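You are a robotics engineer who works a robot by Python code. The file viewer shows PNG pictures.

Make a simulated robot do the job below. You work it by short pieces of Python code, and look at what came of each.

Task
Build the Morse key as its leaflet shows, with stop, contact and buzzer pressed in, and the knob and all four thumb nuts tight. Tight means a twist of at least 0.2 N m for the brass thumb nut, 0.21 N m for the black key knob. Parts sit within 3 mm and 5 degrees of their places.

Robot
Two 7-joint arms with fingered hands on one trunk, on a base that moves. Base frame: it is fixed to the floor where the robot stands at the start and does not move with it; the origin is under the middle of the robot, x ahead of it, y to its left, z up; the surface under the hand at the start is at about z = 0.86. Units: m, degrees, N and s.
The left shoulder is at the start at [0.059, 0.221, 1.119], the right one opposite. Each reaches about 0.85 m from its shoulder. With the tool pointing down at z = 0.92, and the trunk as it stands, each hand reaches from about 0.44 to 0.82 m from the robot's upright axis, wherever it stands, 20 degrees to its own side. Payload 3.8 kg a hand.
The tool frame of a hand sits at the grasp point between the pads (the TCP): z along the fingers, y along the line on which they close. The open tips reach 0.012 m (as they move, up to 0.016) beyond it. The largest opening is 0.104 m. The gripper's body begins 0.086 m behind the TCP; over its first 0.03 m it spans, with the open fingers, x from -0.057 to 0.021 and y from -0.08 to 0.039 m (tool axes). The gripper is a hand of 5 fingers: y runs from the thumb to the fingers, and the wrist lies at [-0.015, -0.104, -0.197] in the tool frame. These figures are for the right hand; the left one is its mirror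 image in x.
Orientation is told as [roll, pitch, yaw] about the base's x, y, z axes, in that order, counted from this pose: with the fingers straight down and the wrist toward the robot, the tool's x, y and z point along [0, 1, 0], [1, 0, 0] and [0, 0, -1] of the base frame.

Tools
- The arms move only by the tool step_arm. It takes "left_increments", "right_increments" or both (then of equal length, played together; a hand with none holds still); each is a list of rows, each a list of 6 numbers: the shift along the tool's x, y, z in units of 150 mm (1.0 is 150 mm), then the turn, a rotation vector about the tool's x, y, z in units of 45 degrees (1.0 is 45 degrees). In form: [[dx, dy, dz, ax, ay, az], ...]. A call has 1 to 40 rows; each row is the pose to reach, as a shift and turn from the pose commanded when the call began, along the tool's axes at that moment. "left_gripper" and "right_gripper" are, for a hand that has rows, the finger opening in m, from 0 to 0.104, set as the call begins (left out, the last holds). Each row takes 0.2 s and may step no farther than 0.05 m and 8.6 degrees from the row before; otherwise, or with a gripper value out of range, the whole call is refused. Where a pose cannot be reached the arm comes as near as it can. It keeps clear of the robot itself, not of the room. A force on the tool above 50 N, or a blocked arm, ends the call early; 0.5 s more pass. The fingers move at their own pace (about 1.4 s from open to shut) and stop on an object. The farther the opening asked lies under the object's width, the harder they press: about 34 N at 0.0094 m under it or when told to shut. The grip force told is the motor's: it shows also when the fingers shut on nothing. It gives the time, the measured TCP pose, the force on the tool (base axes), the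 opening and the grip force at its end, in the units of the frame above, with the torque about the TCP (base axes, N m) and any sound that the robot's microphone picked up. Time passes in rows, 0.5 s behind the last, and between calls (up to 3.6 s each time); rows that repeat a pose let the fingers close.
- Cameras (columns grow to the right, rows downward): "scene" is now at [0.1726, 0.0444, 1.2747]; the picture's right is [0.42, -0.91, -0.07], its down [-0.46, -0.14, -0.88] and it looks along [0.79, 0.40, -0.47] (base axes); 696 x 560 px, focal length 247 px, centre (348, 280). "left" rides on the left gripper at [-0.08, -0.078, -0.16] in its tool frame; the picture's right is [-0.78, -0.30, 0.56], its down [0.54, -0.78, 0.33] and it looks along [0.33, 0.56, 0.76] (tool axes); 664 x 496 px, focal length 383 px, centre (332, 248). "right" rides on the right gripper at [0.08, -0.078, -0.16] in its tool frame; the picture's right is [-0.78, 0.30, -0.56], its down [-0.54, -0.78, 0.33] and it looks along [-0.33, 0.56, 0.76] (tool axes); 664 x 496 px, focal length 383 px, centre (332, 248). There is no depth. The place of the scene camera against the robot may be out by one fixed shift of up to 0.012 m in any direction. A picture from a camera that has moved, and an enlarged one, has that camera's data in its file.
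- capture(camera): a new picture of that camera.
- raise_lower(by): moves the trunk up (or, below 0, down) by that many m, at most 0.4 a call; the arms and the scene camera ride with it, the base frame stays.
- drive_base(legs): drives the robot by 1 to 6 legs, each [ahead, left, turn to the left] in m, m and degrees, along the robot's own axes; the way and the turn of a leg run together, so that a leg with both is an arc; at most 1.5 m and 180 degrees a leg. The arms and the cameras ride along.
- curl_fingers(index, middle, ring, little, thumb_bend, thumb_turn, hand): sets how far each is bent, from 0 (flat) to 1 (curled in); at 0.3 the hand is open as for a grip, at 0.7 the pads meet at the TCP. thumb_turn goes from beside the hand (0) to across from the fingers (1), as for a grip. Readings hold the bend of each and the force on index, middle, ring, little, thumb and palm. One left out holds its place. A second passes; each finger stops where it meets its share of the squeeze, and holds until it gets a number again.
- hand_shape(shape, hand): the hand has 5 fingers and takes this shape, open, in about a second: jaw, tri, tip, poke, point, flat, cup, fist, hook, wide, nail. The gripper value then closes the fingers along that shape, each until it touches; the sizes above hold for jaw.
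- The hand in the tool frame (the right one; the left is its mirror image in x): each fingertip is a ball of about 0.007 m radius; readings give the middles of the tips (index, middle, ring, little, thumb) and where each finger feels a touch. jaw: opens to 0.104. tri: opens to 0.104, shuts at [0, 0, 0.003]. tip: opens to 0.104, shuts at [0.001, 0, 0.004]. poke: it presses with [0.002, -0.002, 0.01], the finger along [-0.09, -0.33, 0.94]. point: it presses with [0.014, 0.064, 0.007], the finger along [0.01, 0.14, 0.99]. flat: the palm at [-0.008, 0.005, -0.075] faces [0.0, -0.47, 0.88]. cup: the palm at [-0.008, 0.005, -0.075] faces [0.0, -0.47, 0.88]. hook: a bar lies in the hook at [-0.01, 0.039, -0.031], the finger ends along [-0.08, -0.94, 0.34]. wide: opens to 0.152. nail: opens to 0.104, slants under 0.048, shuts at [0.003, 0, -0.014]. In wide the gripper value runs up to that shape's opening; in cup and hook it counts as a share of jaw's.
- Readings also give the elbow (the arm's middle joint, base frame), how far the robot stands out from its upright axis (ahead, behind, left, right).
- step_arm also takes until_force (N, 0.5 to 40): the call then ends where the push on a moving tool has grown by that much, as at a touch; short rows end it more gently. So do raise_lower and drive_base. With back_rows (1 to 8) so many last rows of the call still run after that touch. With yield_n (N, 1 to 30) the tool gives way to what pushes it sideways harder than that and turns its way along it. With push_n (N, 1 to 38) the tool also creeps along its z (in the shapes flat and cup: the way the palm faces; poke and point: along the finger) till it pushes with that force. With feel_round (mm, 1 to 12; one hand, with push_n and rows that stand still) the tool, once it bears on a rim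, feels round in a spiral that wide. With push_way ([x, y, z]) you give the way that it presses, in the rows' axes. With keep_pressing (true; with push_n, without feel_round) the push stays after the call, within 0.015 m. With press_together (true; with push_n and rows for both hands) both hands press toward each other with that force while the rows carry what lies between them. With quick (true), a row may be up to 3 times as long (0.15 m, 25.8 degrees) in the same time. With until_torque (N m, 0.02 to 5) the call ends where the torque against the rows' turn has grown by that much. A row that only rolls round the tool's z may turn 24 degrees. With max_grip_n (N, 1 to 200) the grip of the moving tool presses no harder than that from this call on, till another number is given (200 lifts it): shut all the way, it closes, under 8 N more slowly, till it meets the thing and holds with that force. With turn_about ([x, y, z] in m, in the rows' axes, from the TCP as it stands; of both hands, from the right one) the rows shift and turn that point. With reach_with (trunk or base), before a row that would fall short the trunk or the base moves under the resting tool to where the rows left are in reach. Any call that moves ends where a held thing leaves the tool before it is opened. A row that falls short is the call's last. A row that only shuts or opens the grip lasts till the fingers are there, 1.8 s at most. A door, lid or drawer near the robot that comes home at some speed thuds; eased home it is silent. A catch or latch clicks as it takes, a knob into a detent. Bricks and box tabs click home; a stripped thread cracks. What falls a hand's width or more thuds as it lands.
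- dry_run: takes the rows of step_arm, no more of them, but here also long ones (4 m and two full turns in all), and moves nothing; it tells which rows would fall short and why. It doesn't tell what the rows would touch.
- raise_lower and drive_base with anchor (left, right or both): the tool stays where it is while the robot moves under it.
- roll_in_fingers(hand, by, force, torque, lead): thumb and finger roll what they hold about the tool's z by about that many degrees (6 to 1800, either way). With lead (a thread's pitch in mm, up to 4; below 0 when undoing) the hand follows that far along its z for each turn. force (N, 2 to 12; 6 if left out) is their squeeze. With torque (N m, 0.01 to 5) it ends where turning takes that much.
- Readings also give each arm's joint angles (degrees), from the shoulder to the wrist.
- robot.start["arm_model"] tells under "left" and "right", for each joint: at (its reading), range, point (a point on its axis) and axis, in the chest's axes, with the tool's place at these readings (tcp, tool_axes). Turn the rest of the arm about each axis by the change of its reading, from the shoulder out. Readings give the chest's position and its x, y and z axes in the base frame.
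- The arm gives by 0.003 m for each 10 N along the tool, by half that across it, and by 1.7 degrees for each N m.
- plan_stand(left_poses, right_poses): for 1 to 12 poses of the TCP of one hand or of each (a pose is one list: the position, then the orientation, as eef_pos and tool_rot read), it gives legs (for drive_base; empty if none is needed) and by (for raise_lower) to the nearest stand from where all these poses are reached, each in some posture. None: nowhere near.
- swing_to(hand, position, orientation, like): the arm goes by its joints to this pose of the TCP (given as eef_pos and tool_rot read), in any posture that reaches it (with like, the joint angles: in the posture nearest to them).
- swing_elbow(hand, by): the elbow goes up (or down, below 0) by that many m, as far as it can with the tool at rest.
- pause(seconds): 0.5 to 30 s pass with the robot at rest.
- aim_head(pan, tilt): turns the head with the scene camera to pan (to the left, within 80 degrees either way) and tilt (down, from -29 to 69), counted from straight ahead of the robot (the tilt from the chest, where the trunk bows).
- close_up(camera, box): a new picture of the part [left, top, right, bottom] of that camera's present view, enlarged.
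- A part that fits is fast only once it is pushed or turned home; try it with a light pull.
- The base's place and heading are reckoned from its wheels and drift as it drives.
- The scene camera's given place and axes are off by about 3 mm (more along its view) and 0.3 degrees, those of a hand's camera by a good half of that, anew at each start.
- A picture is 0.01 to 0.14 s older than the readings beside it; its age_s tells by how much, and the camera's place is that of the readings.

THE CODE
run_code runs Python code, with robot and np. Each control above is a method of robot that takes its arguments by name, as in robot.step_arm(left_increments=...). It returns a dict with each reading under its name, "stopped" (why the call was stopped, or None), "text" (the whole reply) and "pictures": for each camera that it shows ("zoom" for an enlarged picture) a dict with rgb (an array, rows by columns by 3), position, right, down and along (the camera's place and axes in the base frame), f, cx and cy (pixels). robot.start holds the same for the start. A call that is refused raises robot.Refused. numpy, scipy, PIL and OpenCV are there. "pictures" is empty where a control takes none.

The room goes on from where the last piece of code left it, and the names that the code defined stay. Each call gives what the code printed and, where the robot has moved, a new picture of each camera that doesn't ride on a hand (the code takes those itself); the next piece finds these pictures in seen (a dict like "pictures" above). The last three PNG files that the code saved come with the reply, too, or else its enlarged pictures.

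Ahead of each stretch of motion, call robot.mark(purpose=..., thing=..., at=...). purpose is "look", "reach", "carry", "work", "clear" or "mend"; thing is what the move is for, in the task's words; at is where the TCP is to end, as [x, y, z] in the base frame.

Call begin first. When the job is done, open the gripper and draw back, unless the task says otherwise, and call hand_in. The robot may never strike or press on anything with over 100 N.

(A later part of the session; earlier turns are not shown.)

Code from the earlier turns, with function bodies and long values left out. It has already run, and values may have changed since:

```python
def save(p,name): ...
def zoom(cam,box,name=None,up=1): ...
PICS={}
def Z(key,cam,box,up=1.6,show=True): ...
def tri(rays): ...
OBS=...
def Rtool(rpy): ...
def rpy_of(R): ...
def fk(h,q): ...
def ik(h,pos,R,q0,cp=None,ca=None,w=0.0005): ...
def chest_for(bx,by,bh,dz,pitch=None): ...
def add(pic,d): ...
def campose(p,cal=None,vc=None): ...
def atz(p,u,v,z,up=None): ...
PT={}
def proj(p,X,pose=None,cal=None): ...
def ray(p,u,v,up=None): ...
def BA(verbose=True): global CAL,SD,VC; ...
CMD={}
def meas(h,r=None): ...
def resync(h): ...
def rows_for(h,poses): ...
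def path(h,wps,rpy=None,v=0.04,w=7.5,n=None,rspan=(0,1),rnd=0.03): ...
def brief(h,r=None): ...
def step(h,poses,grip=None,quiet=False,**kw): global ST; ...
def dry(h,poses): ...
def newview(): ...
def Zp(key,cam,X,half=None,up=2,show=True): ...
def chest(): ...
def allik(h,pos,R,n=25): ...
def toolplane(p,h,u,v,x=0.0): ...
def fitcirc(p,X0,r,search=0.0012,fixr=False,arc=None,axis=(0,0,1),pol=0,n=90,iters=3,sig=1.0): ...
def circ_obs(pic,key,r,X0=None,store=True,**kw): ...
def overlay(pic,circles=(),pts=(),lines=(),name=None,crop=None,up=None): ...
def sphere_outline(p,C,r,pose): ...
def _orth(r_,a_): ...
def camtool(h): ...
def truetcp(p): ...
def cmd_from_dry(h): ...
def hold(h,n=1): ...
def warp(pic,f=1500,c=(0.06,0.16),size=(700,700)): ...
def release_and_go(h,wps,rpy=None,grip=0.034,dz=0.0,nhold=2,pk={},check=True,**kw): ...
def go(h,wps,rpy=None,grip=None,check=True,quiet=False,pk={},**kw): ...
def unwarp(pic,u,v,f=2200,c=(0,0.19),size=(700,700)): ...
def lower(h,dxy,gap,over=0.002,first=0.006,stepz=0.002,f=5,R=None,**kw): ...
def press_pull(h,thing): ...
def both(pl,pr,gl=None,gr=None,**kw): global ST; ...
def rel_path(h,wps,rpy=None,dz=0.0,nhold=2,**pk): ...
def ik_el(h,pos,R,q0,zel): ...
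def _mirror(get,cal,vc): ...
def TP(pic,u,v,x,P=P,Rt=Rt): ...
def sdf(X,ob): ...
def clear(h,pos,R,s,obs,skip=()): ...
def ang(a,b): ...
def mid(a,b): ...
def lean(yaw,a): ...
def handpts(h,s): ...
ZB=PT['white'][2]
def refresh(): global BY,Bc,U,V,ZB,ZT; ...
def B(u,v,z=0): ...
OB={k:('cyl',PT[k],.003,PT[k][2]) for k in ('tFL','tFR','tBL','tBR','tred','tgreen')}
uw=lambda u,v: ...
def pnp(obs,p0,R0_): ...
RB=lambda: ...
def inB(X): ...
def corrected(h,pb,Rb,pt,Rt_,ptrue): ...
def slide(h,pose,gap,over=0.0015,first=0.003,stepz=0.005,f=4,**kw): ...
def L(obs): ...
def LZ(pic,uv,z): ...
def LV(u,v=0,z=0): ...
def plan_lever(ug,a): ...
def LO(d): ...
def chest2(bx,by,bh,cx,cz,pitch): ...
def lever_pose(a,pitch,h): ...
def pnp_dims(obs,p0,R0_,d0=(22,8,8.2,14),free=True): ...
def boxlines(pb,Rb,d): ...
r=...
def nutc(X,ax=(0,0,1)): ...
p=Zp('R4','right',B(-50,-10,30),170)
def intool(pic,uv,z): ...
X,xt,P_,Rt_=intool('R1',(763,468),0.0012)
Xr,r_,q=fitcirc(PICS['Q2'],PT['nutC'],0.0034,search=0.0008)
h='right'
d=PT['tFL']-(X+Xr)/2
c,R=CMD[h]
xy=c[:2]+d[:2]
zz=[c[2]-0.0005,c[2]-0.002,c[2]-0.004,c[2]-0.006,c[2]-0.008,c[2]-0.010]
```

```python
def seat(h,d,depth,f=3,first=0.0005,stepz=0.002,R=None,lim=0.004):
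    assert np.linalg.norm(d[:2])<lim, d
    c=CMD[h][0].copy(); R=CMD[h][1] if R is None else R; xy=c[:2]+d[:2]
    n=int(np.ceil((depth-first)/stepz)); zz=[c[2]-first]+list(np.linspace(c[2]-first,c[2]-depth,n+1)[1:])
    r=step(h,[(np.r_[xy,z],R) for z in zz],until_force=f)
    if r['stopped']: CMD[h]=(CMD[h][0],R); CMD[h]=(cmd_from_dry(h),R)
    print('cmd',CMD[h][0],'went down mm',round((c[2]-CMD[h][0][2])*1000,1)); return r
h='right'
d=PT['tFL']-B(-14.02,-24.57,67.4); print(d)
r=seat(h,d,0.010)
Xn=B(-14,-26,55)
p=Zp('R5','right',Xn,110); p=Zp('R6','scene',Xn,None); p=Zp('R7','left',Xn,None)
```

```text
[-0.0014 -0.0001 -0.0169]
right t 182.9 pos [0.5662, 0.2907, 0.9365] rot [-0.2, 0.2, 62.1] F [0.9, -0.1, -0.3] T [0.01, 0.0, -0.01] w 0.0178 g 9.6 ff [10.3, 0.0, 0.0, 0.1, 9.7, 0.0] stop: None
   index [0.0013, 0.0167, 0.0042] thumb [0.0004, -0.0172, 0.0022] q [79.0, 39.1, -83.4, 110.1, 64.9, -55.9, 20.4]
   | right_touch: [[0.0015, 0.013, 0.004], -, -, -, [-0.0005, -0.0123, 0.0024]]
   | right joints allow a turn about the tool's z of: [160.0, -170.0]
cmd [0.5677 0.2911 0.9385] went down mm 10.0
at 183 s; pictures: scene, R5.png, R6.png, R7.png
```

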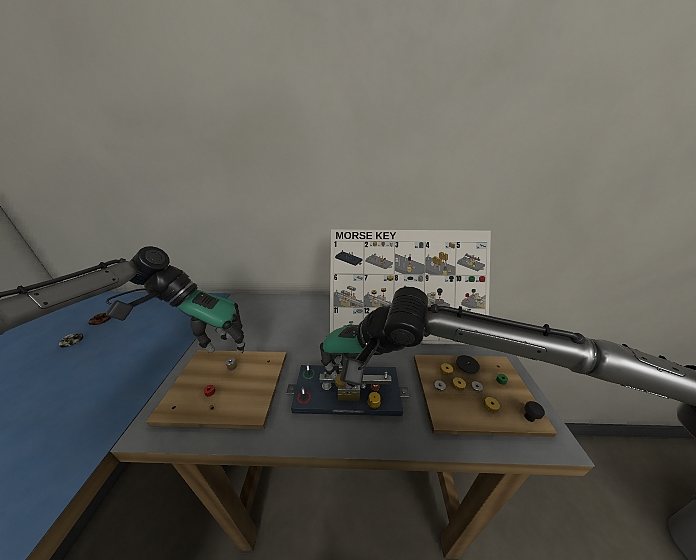

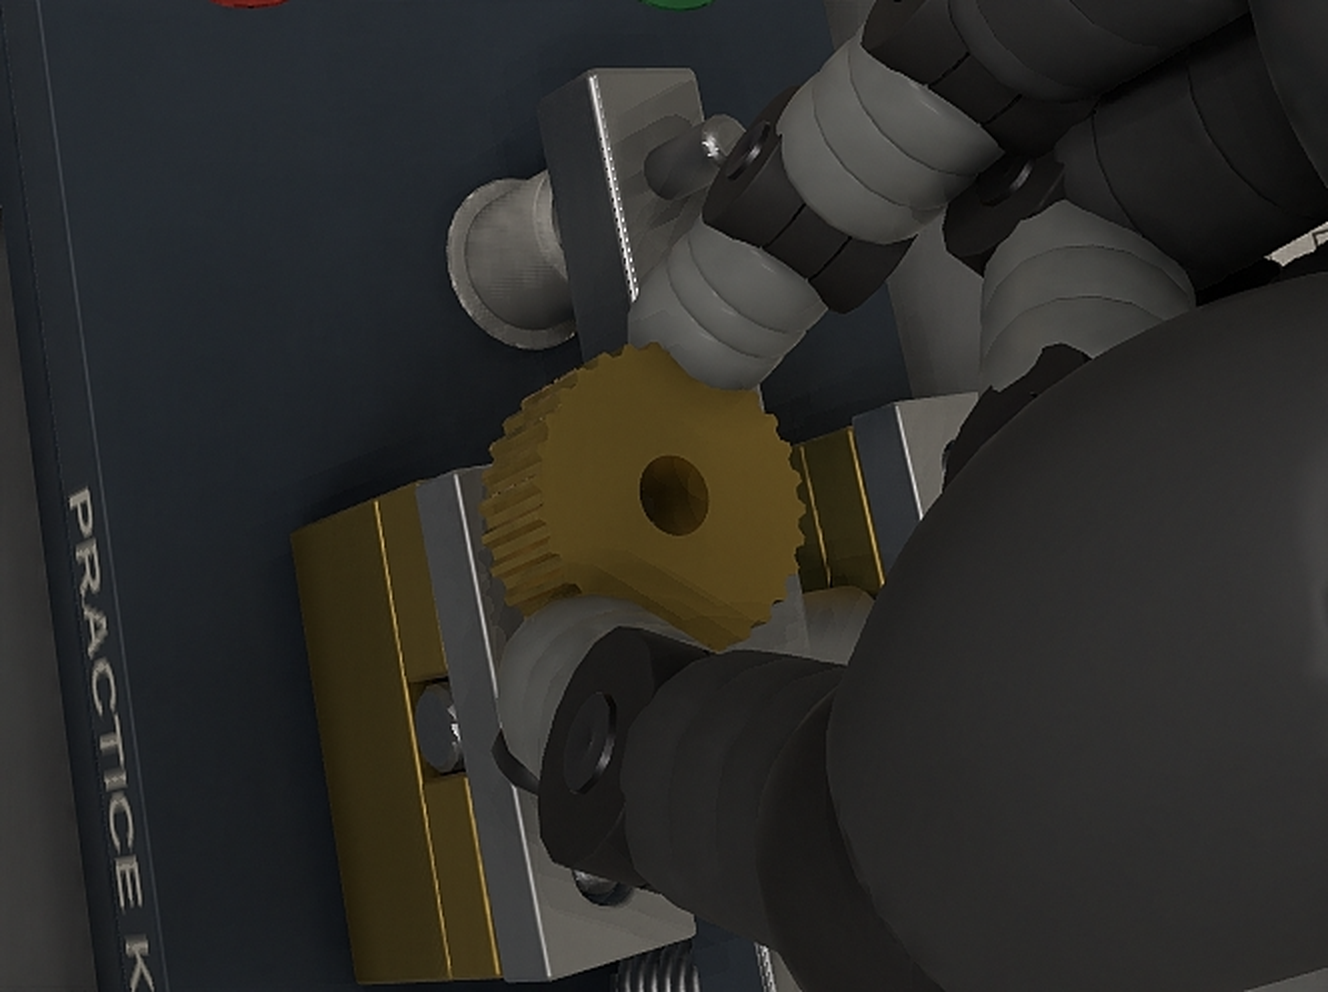

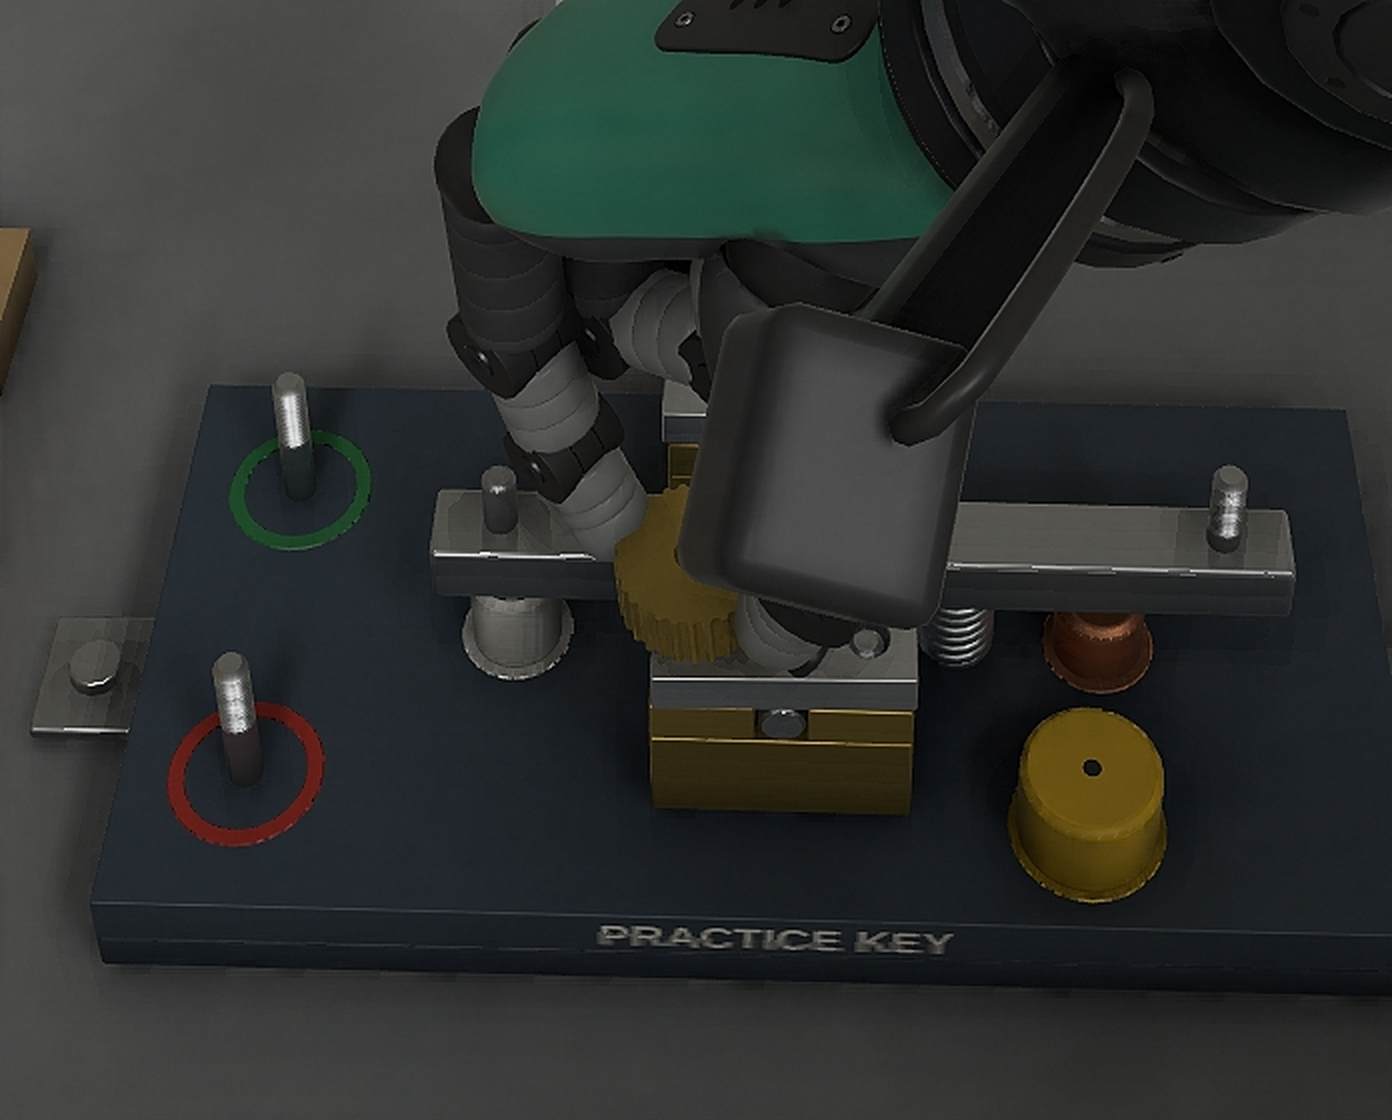

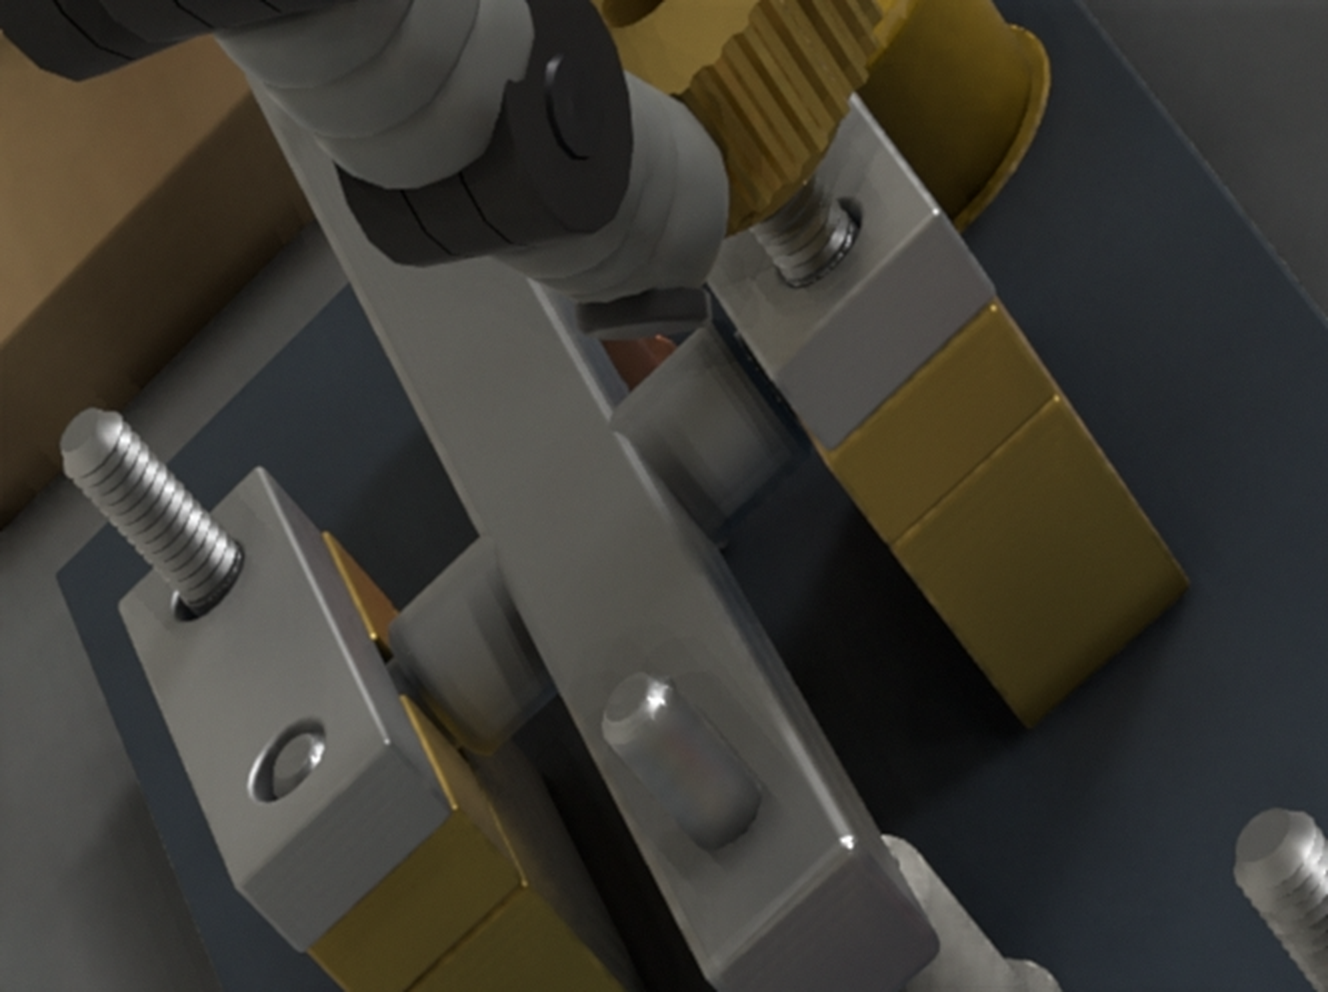

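```python
r=seat('right',np.zeros(3),0.009,f=3,first=0.0015,stepz=0.0015)
p=Zp('R8','left',Xn,None); p=Zp('R9','right',Xn,110)
```

```text
right t 184.2 pos [0.5678, 0.2904, 0.9329] rot [-0.2, 0.2, 62.1] F [2.5, 1.9, 0.1] T [0.04, -0.02, -0.02] w 0.0178 g 10.1 ff [10.9, 0.1, 0.0, 0.0, 8.9, 0.0] stop: stopped in row 4 (right hand): the force on the tool changed by as much as was asked; the commanded pose now lies on the row's line, as far along as the tool got
   index [0.0023, 0.0181, 0.0035] thumb [-0.0009, -0.0174, 0.0027] q [78.6, 39.0, -83.6, 109.9, 64.5, -55.5, 20.3]
   | right_touch: [[0.0006, 0.0135, 0.0039], -, -, -, [-0.0008, -0.0123, 0.0035]]
   | right joints allow a turn about the tool's z of: [160.0, -170.0]
   | stopped in row 4 (right hand): the force on the tool changed by as much as was asked; the commanded pose now lies on the row's line, as far along as the tool got
cmd [0.5668 0.29   0.9343] went down mm 4.2
at 184 s; pictures: scene, R8.png, R9.png
```

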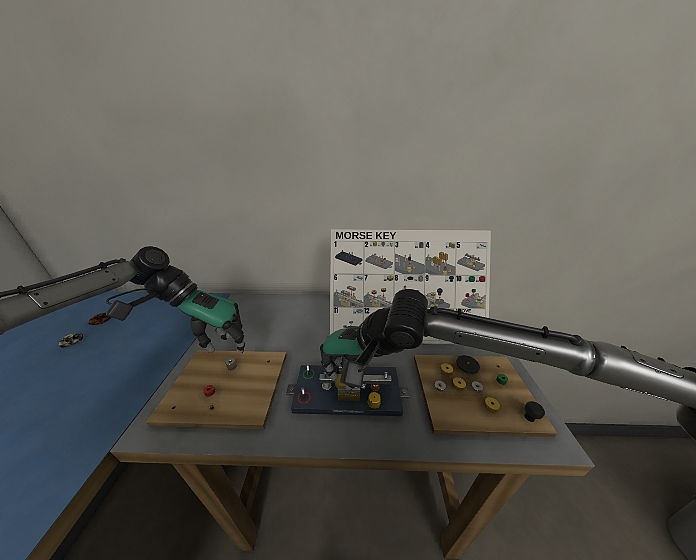

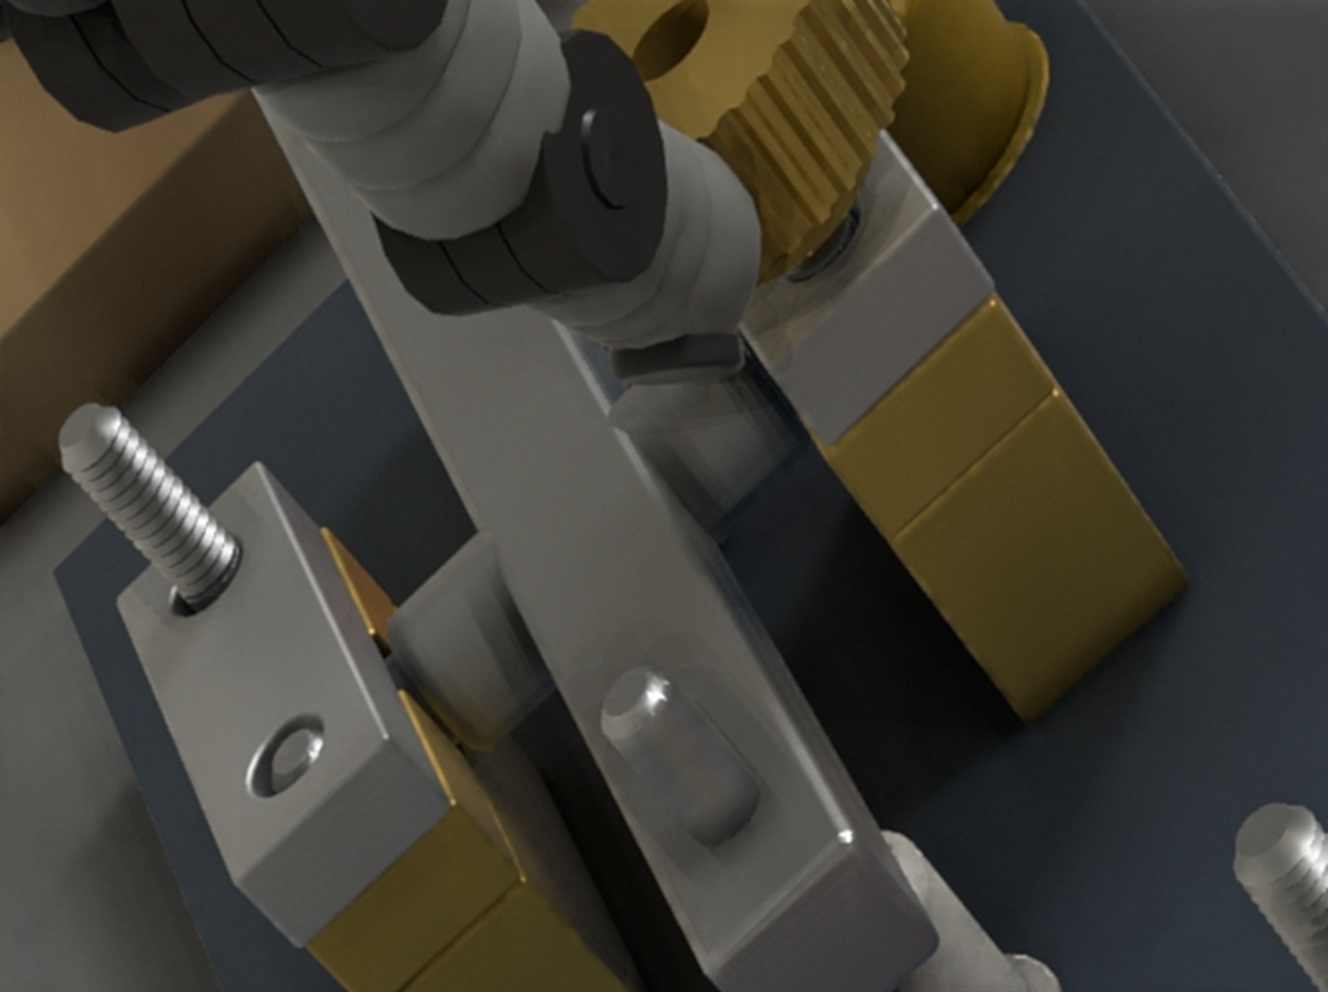

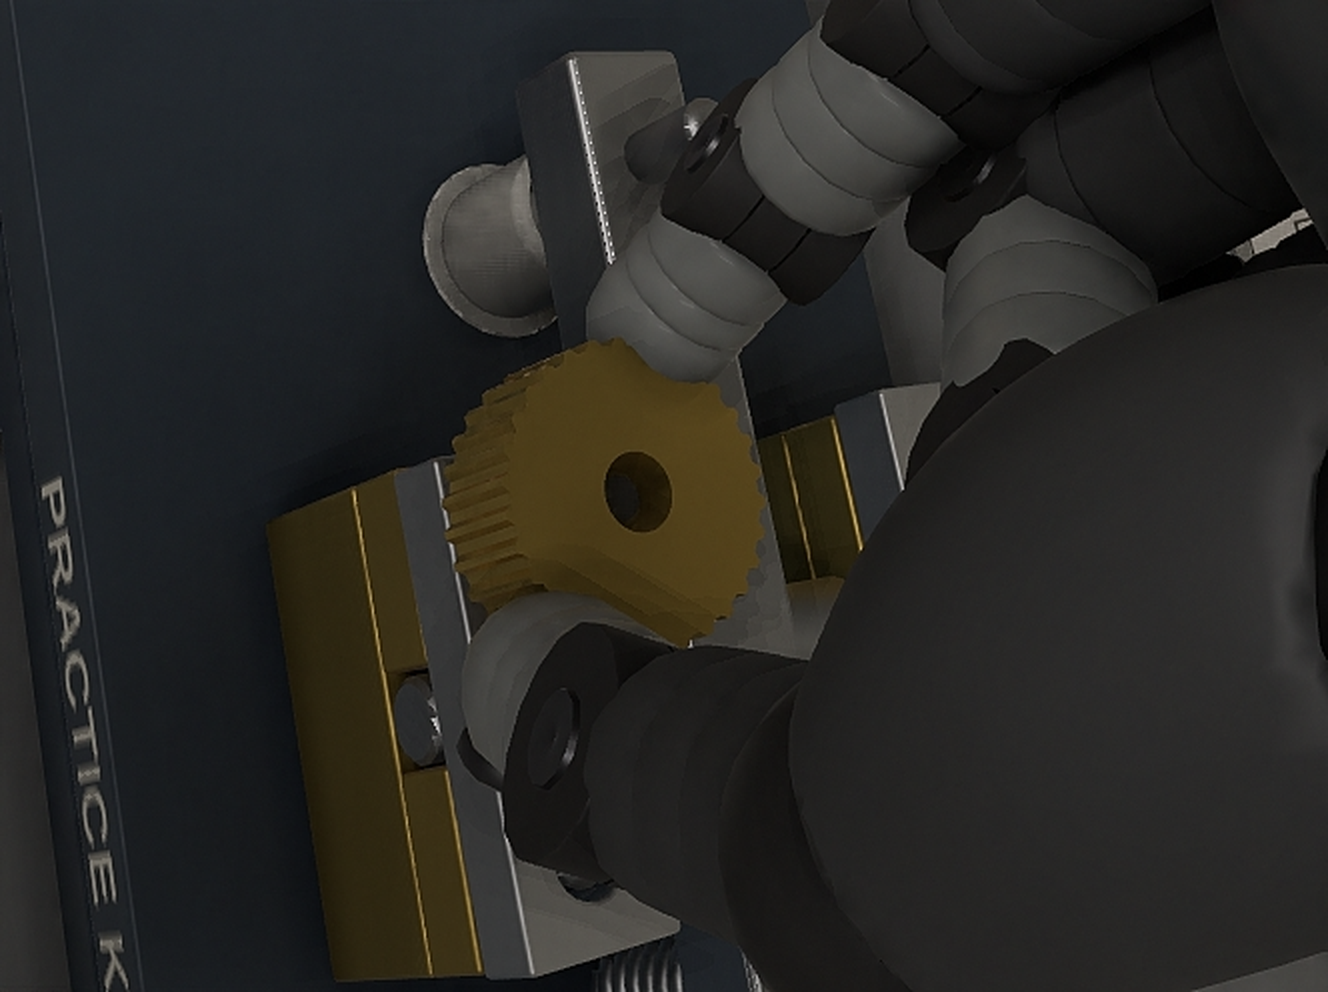

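```python
p=Zp('R10','right',B(-50,-10,30),170)
print({k:np.round(proj(p,PT[k])*2).tolist() for k in ('tred','tgreen','red','green','tFR','tBL','lP','buzz2','cFL','cBL','ltBR')})
for k in ('red','green'): 
    print(fitcirc(p,PT[k],0.014,search=0.002))
```

```text
{'tred': [509.0, 242.0], 'tgreen': [798.0, 263.0], 'red': [430.0, 315.0], 'green': [706.0, 325.0], 'tFR': [678.0, 945.0], 'tBL': [910.0, 694.0], 'lP': [760.0, 475.0], 'buzz2': [601.0, 1263.0], 'cFL': [277.0, 188.0], 'cBL': [778.0, 231.0], 'ltBR': [867.0, 69.0]}
(array([0.5547, 0.3681, 0.8781]), np.float64(0.013447344713494241), 0.8111111111111111)
(array([0.6122, 0.3751, 0.8781]), np.float64(0.013252801334942785), 0.5)
at 184 s; pictures: R10.png
```

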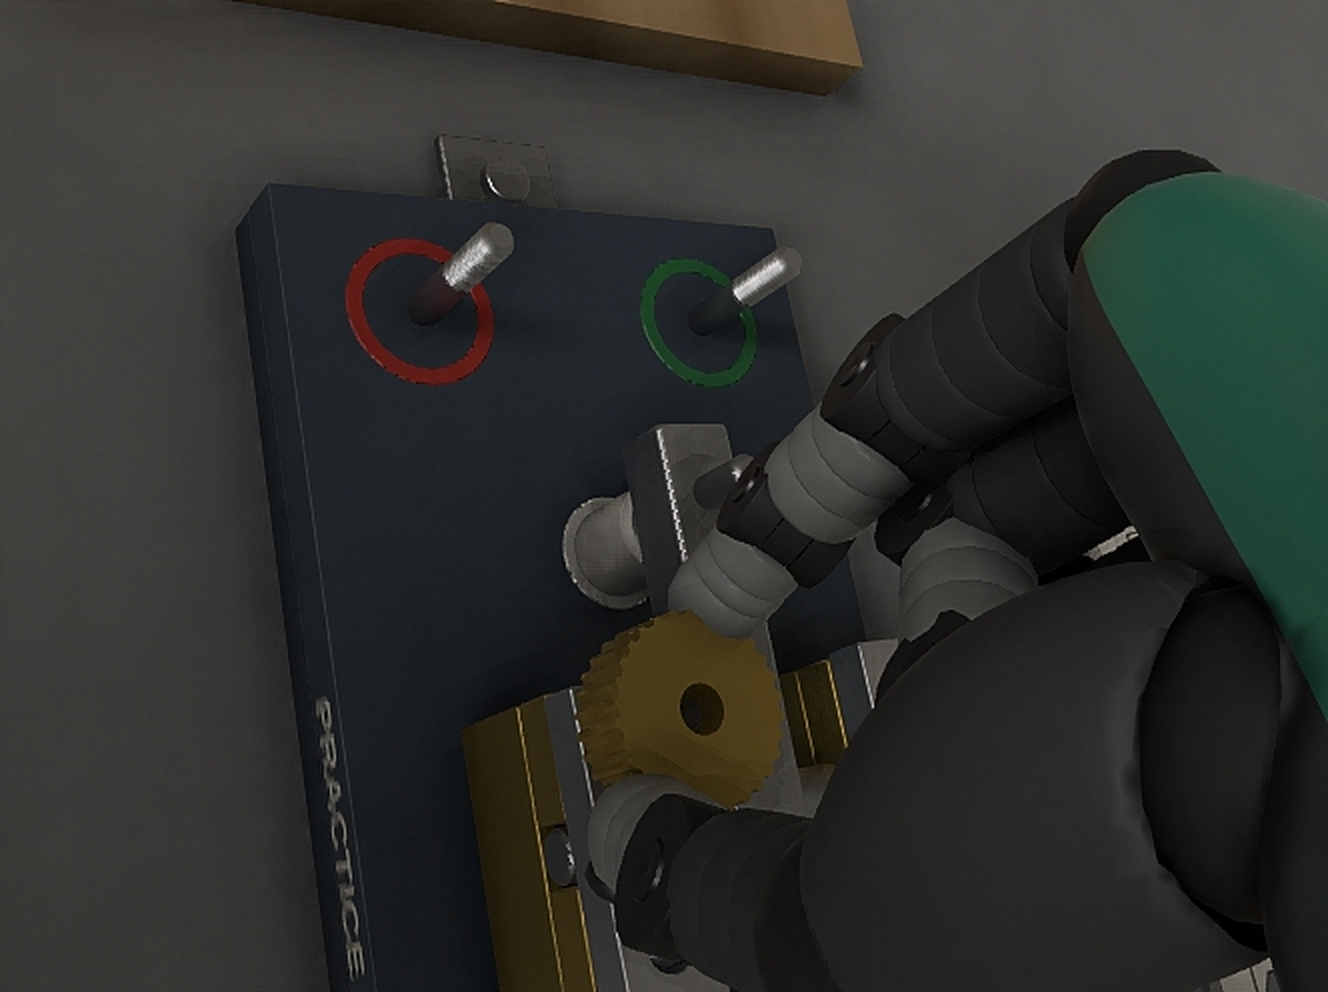

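```python
add('R10',dict(tred=(499,238),tgreen=(791,260),red=(420,312),green=(698,324),cFL=(270,184),cBL=(773,229),ltBR=(863,67)))
add('R8',dict(tBR=(84,432)))
BA(False); refresh()
def onaxis(pic,uv,A):
    p=PICS[pic]; best=min(np.arange(0.88,0.97,0.0001),key=lambda z:np.linalg.norm(proj(p,np.r_[A[:2],z])*p['up']-uv))
    X=np.r_[A[:2],best]; return X,proj(p,X)*p['up']-uv
for pic,uv in (('R9',(638,491)),('R8',(671,39))):
    X,e=onaxis(pic,uv,PT['tFL']); print(pic,inB(X),e)
X,e=onaxis('R9',(638,491),PT['tFL'])
P_,Rt_=truetcp(PICS['R9']); print('nut in tool',Rt_.T@(X-P_),'off',P_-CMD['right'][0],inB(P_),rpy_of(Rt_))
print(intool('R9',(638,491),0.0012)[1])
```

```text
R9 [-14.05 -25.98  53.81] [0.8949 3.3423]
R8 [-14.05 -25.98  54.01] [-0.8723  0.0448]
nut in tool [-0.0009 -0.0005  0.0018] off [ 0.0012  0.0015 -0.0006] [-15.02 -26.46  55.61] [-0.2605  0.2025 62.0177]
[-0.0005 -0.0006  0.0012]
at 184 s; pictures: none, as the robot has not moved
```

```python
robot.mark(purpose="work",thing="brass thumb nut",at=[float(x) for x in CMD['right'][0]-[0,0,0.004]])
r=robot.roll_in_fingers(hand='right',by=720,lead=1.0,torque=0.1); ST=r; brief('right')
p=Zp('S1','left',Xn,None); p=Zp('S2','right',Xn,110)
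```

```text
right t 218.3 pos [0.5672, 0.2897, 0.9325] rot [-0.2, 0.2, 62.1] F [-0.7, -0.4, 0.3] T [0.0, 0.0, -0.01] w 0.0225 g 0.0 ff [0.1, 0.1, 0.0, 0.1, 0.0, 0.1] stop: None
   index [0.0073, 0.0204, 0.0049] thumb [-0.0078, -0.019, 0.0038] q [78.4, 39.0, -83.7, 109.9, 64.4, -55.4, 20.3]
   | fingers rolled: 720.0
   | strokes: 17
at 218 s; pictures: scene, S1.png, S2.png
```

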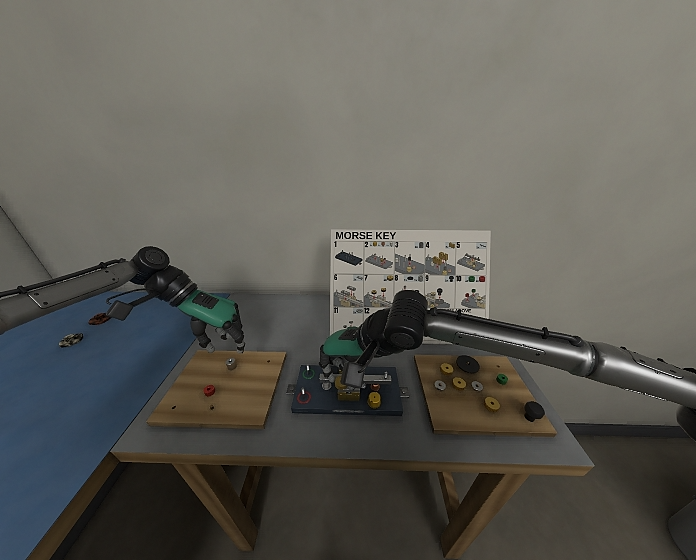

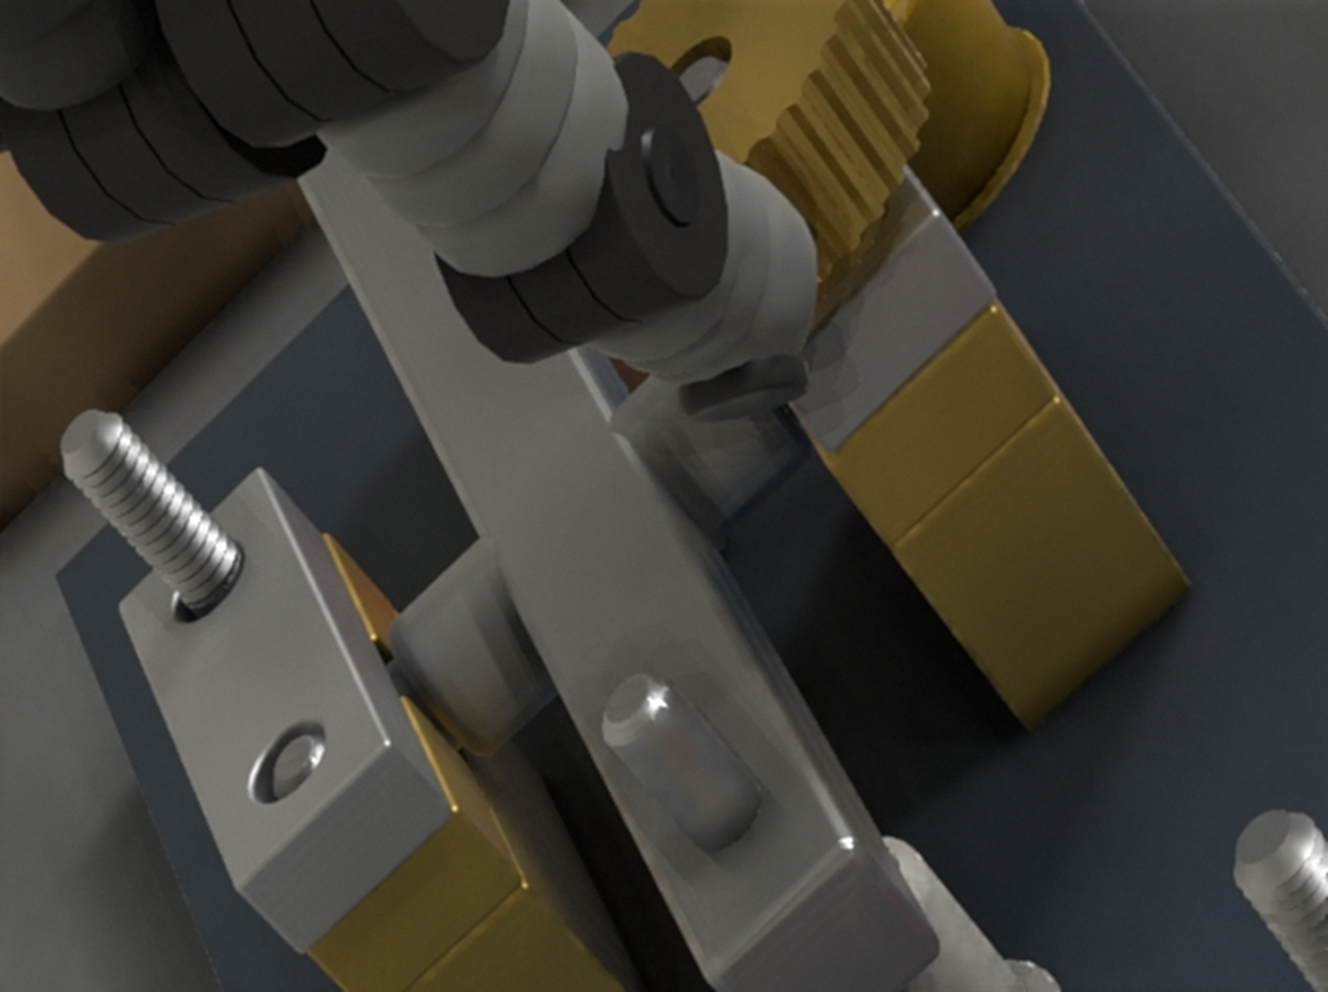

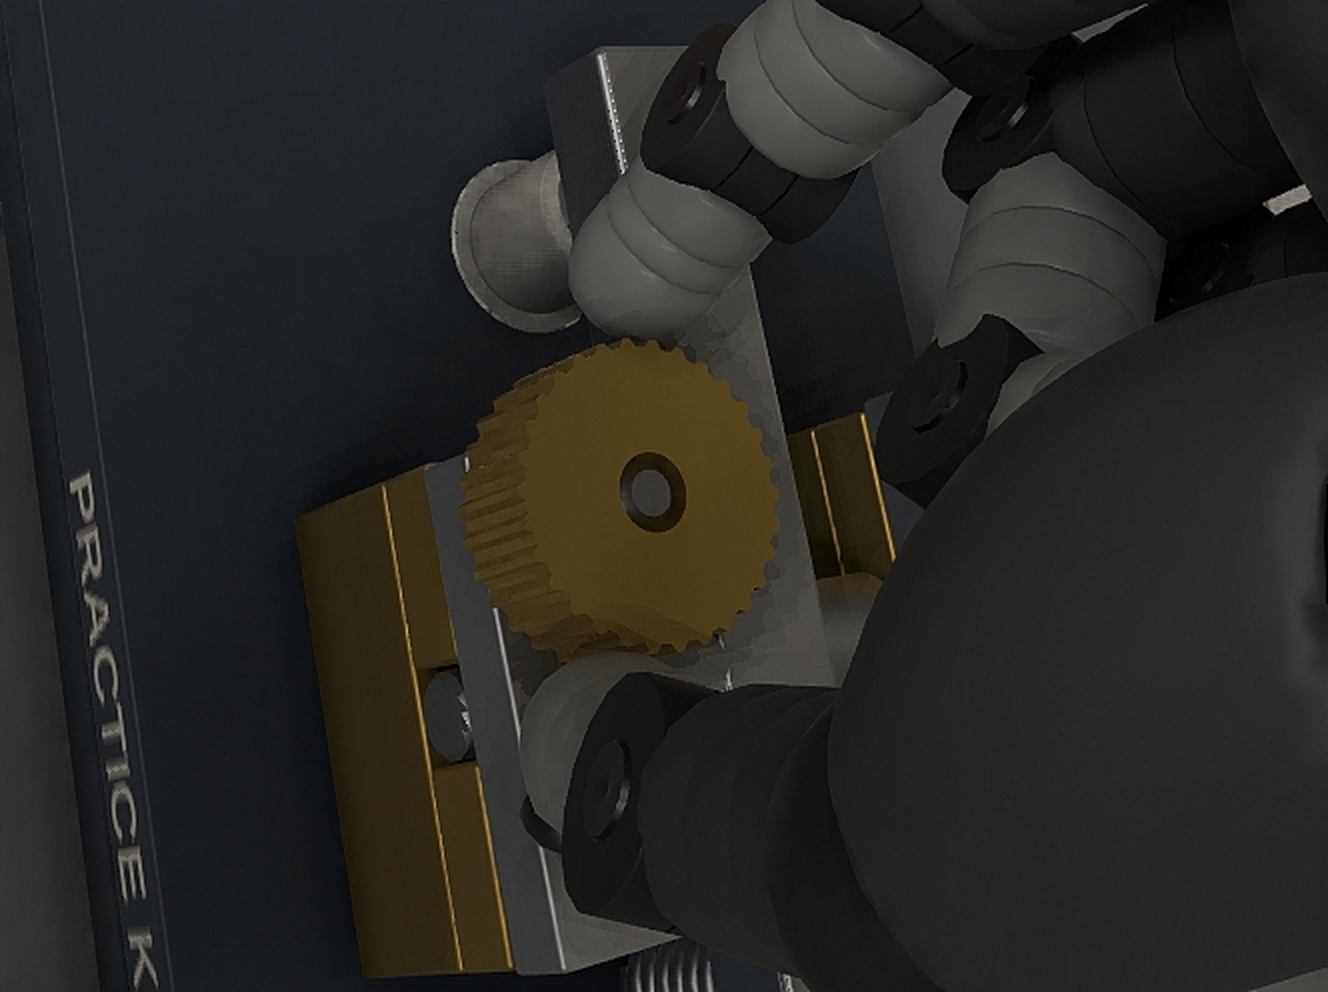

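```python
r=robot.roll_in_fingers(hand='right',by=900,lead=1.0,torque=0.27); ST=r; brief('right')
p=Zp('S3','left',Xn,None); p=Zp('S4','right',Xn,110)
```

```text
right t 282.4 pos [0.5644, 0.2933, 0.9399] rot [0.5, -0.3, 82.0] F [0.8, -0.3, 1.2] T [-0.06, -0.02, 0.02] w 0.0002 g 5.1 ff [0.0, 0.1, 0.0, 0.0, 0.0, 0.0] stop: the grip shut on nothing
   index [0.0021, -0.0011, 0.0028] thumb [-0.0018, -0.0106, 0.0039] q [93.9, 37.7, -99.3, 103.0, 94.3, -43.7, -11.3]
   | left_mean force: [0.07, 0.04, -0.11]
   | right_mean force: [-1.46, -3.08, 0.24]
   | fingers rolled: 675.0
   | strokes: 16
at 285 s; pictures: scene, S3.png, S4.png
```

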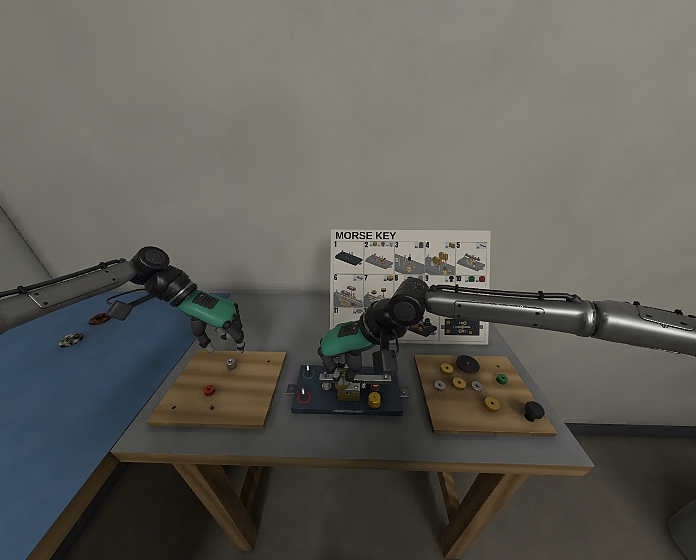

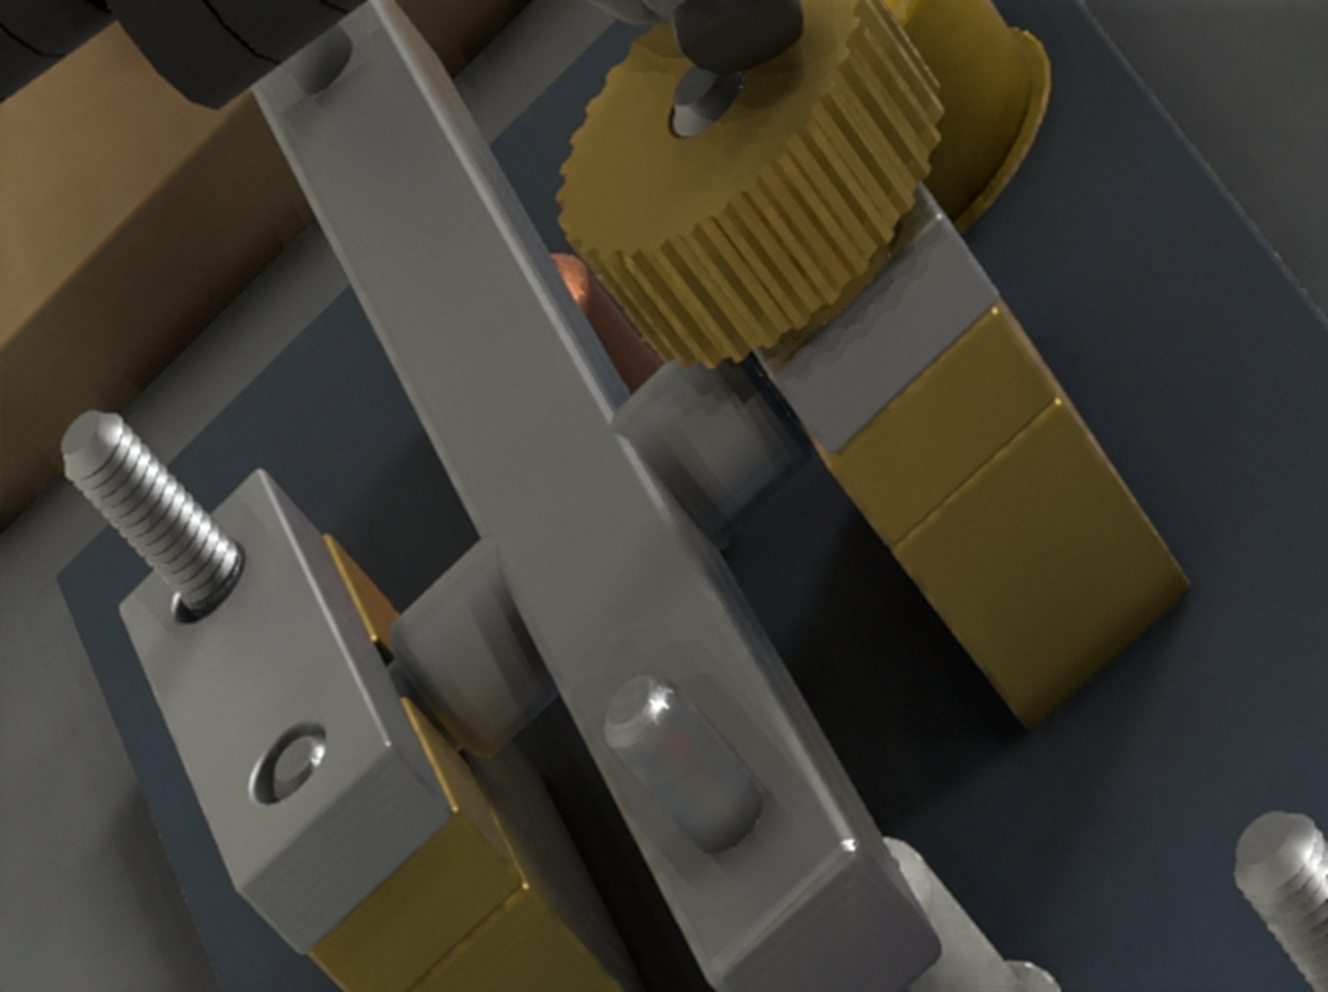

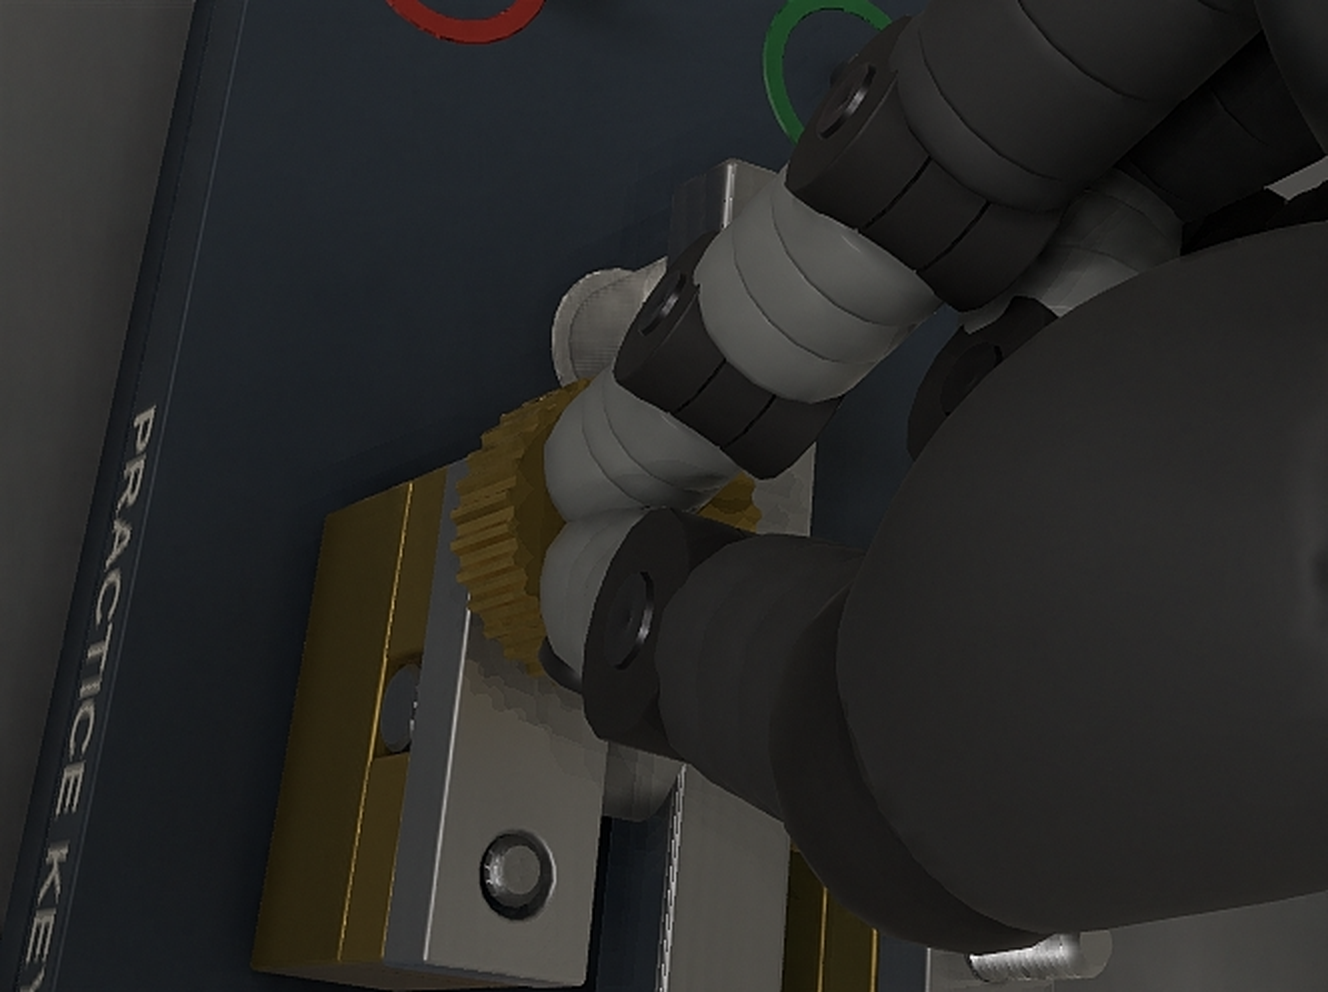

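```python
print(r['text'][-900:])
h='right'; R=Rtool(ST['right_tool_rot']); CMD[h]=(np.array(ST['right_eef_pos']),R); CMD[h]=(cmd_from_dry(h),R); print(CMD[h][0])
X,e=onaxis('S3',(705,100),PT['tFL']); print('nut top',inB(X),e)
for yaw in (60,52,45,35,25):
    for hh in (47,49):
        pos=np.r_[PT['tFL'][:2],ZB+hh/1000]
        print(yaw,hh,[clear(h,pos,Rtool([0,0,yaw]),s,OB,skip=('tFL',)) for s in (0.0245,0.016)])
for yaw in (50,35,20,5):
    print(yaw,robot.dry_run(right_increments=rows_for(h,[(np.r_[PT['tFL'][:2],ZB+0.047],Rtool([0,0,yaw]))]))['text'][:150])
```

```text
.3, 82.0]
right_wrist_force: [0.8, -0.3, 1.2]
right_mean force: [-1.46, -3.08, 0.24]
right_torque: [-0.06, -0.02, 0.02]
right_width: 0.0002
right_gripper_force: 5.1
right_shape: tip
right_bend: [0.71, 0.98, 1.0, 1.0, 0.69, 1.0]
right_finger forces: [0.0, 0.1, 0.0, 0.0, 0.0, 0.0]
right_fingertips: [[0.0021, -0.0011, 0.0028], [-0.0093, -0.0041, -0.0551], [-0.0253, -0.0058, -0.0624], [-0.0363, -0.0072, -0.0687], [-0.0018, -0.0106, 0.0039]]
right_joint angles: [93.9, 37.7, -99.3, 103.0, 94.3, -43.7, -11.3]
right_elbow: [0.4493, -0.1171, 1.1928]
trunk travel left (down, up): [-0.276, 0.18]
robot x, y, heading: [0.1142, 0.2142, 8.7]
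stands out: [0.603, 0.392, 0.489, 0.445]
chest position: [0.1088, 0.2118, 1.2066]
chest axes: [[0.985, 0.1495, -0.0867], [-0.1501, 0.9887, 0.0], [0.0857, 0.013, 0.9962]]
head pan, tilt: [0.0, 26.0]
fingers rolled: 675.0
strokes: 16
stopped: the grip shut on nothing
[0.564  0.293  0.9381]
nut top [-14.05 -25.98  50.21] [ 0.9177 -1.2498]
60 47 [(np.float64(3.0), 'capF'), (np.float64(0.7), 'capF')]
60 49 [(np.float64(4.6), 'capF'), (np.float64(2.7), 'capF')]
52 47 [(np.float64(4.7), 'capF'), (np.float64(1.2), 'capF')]
52 49 [(np.float64(6.2), 'capF'), (np.float64(2.9), 'capF')]
45 47 [(np.float64(6.3), 'capF'), (np.float64(1.2), 'capF')]
45 49 [(np.float64(7.6), 'capF'), (np.float64(2.9), 'capF')]
35 47 [(np.float64(6.6), 'lever'), (np.float64(1.9), 'capF')]
35 49 [(np.float64(8.6), 'lever'), (np.float64(3.5), 'capF')]
25 47 [(np.float64(6.6), 'lever'), (np.float64(2.6), 'capF')]
25 49 [(np.float64(8.6), 'lever'), (np.float64(4.1), 'capF')]
50 every row is in reach
right fingertips at the last pose, as now bent (base frame): [[0.566, 0.291, 0.923], [0.573, 0.282, 0.979], [0.584, 0.27, 0.987]
35 every row is in reach
right fingertips at the last pose, as now bent (base frame): [[0.567, 0.292, 0.923], [0.57, 0.281, 0.979], [0.578, 0.267, 0.987]
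20 every row is in reach
right fingertips at the last pose, as now bent (base frame): [[0.567, 0.292, 0.923], [0.568, 0.281, 0.979], [0.572, 0.265, 0.987
5 every row is in reach
right fingertips at the last pose, as now bent (base frame): [[0.567, 0.293, 0.923], [0.565, 0.282, 0.979], [0.565, 0.266, 0.987
at 289 s; pictures: scene
```

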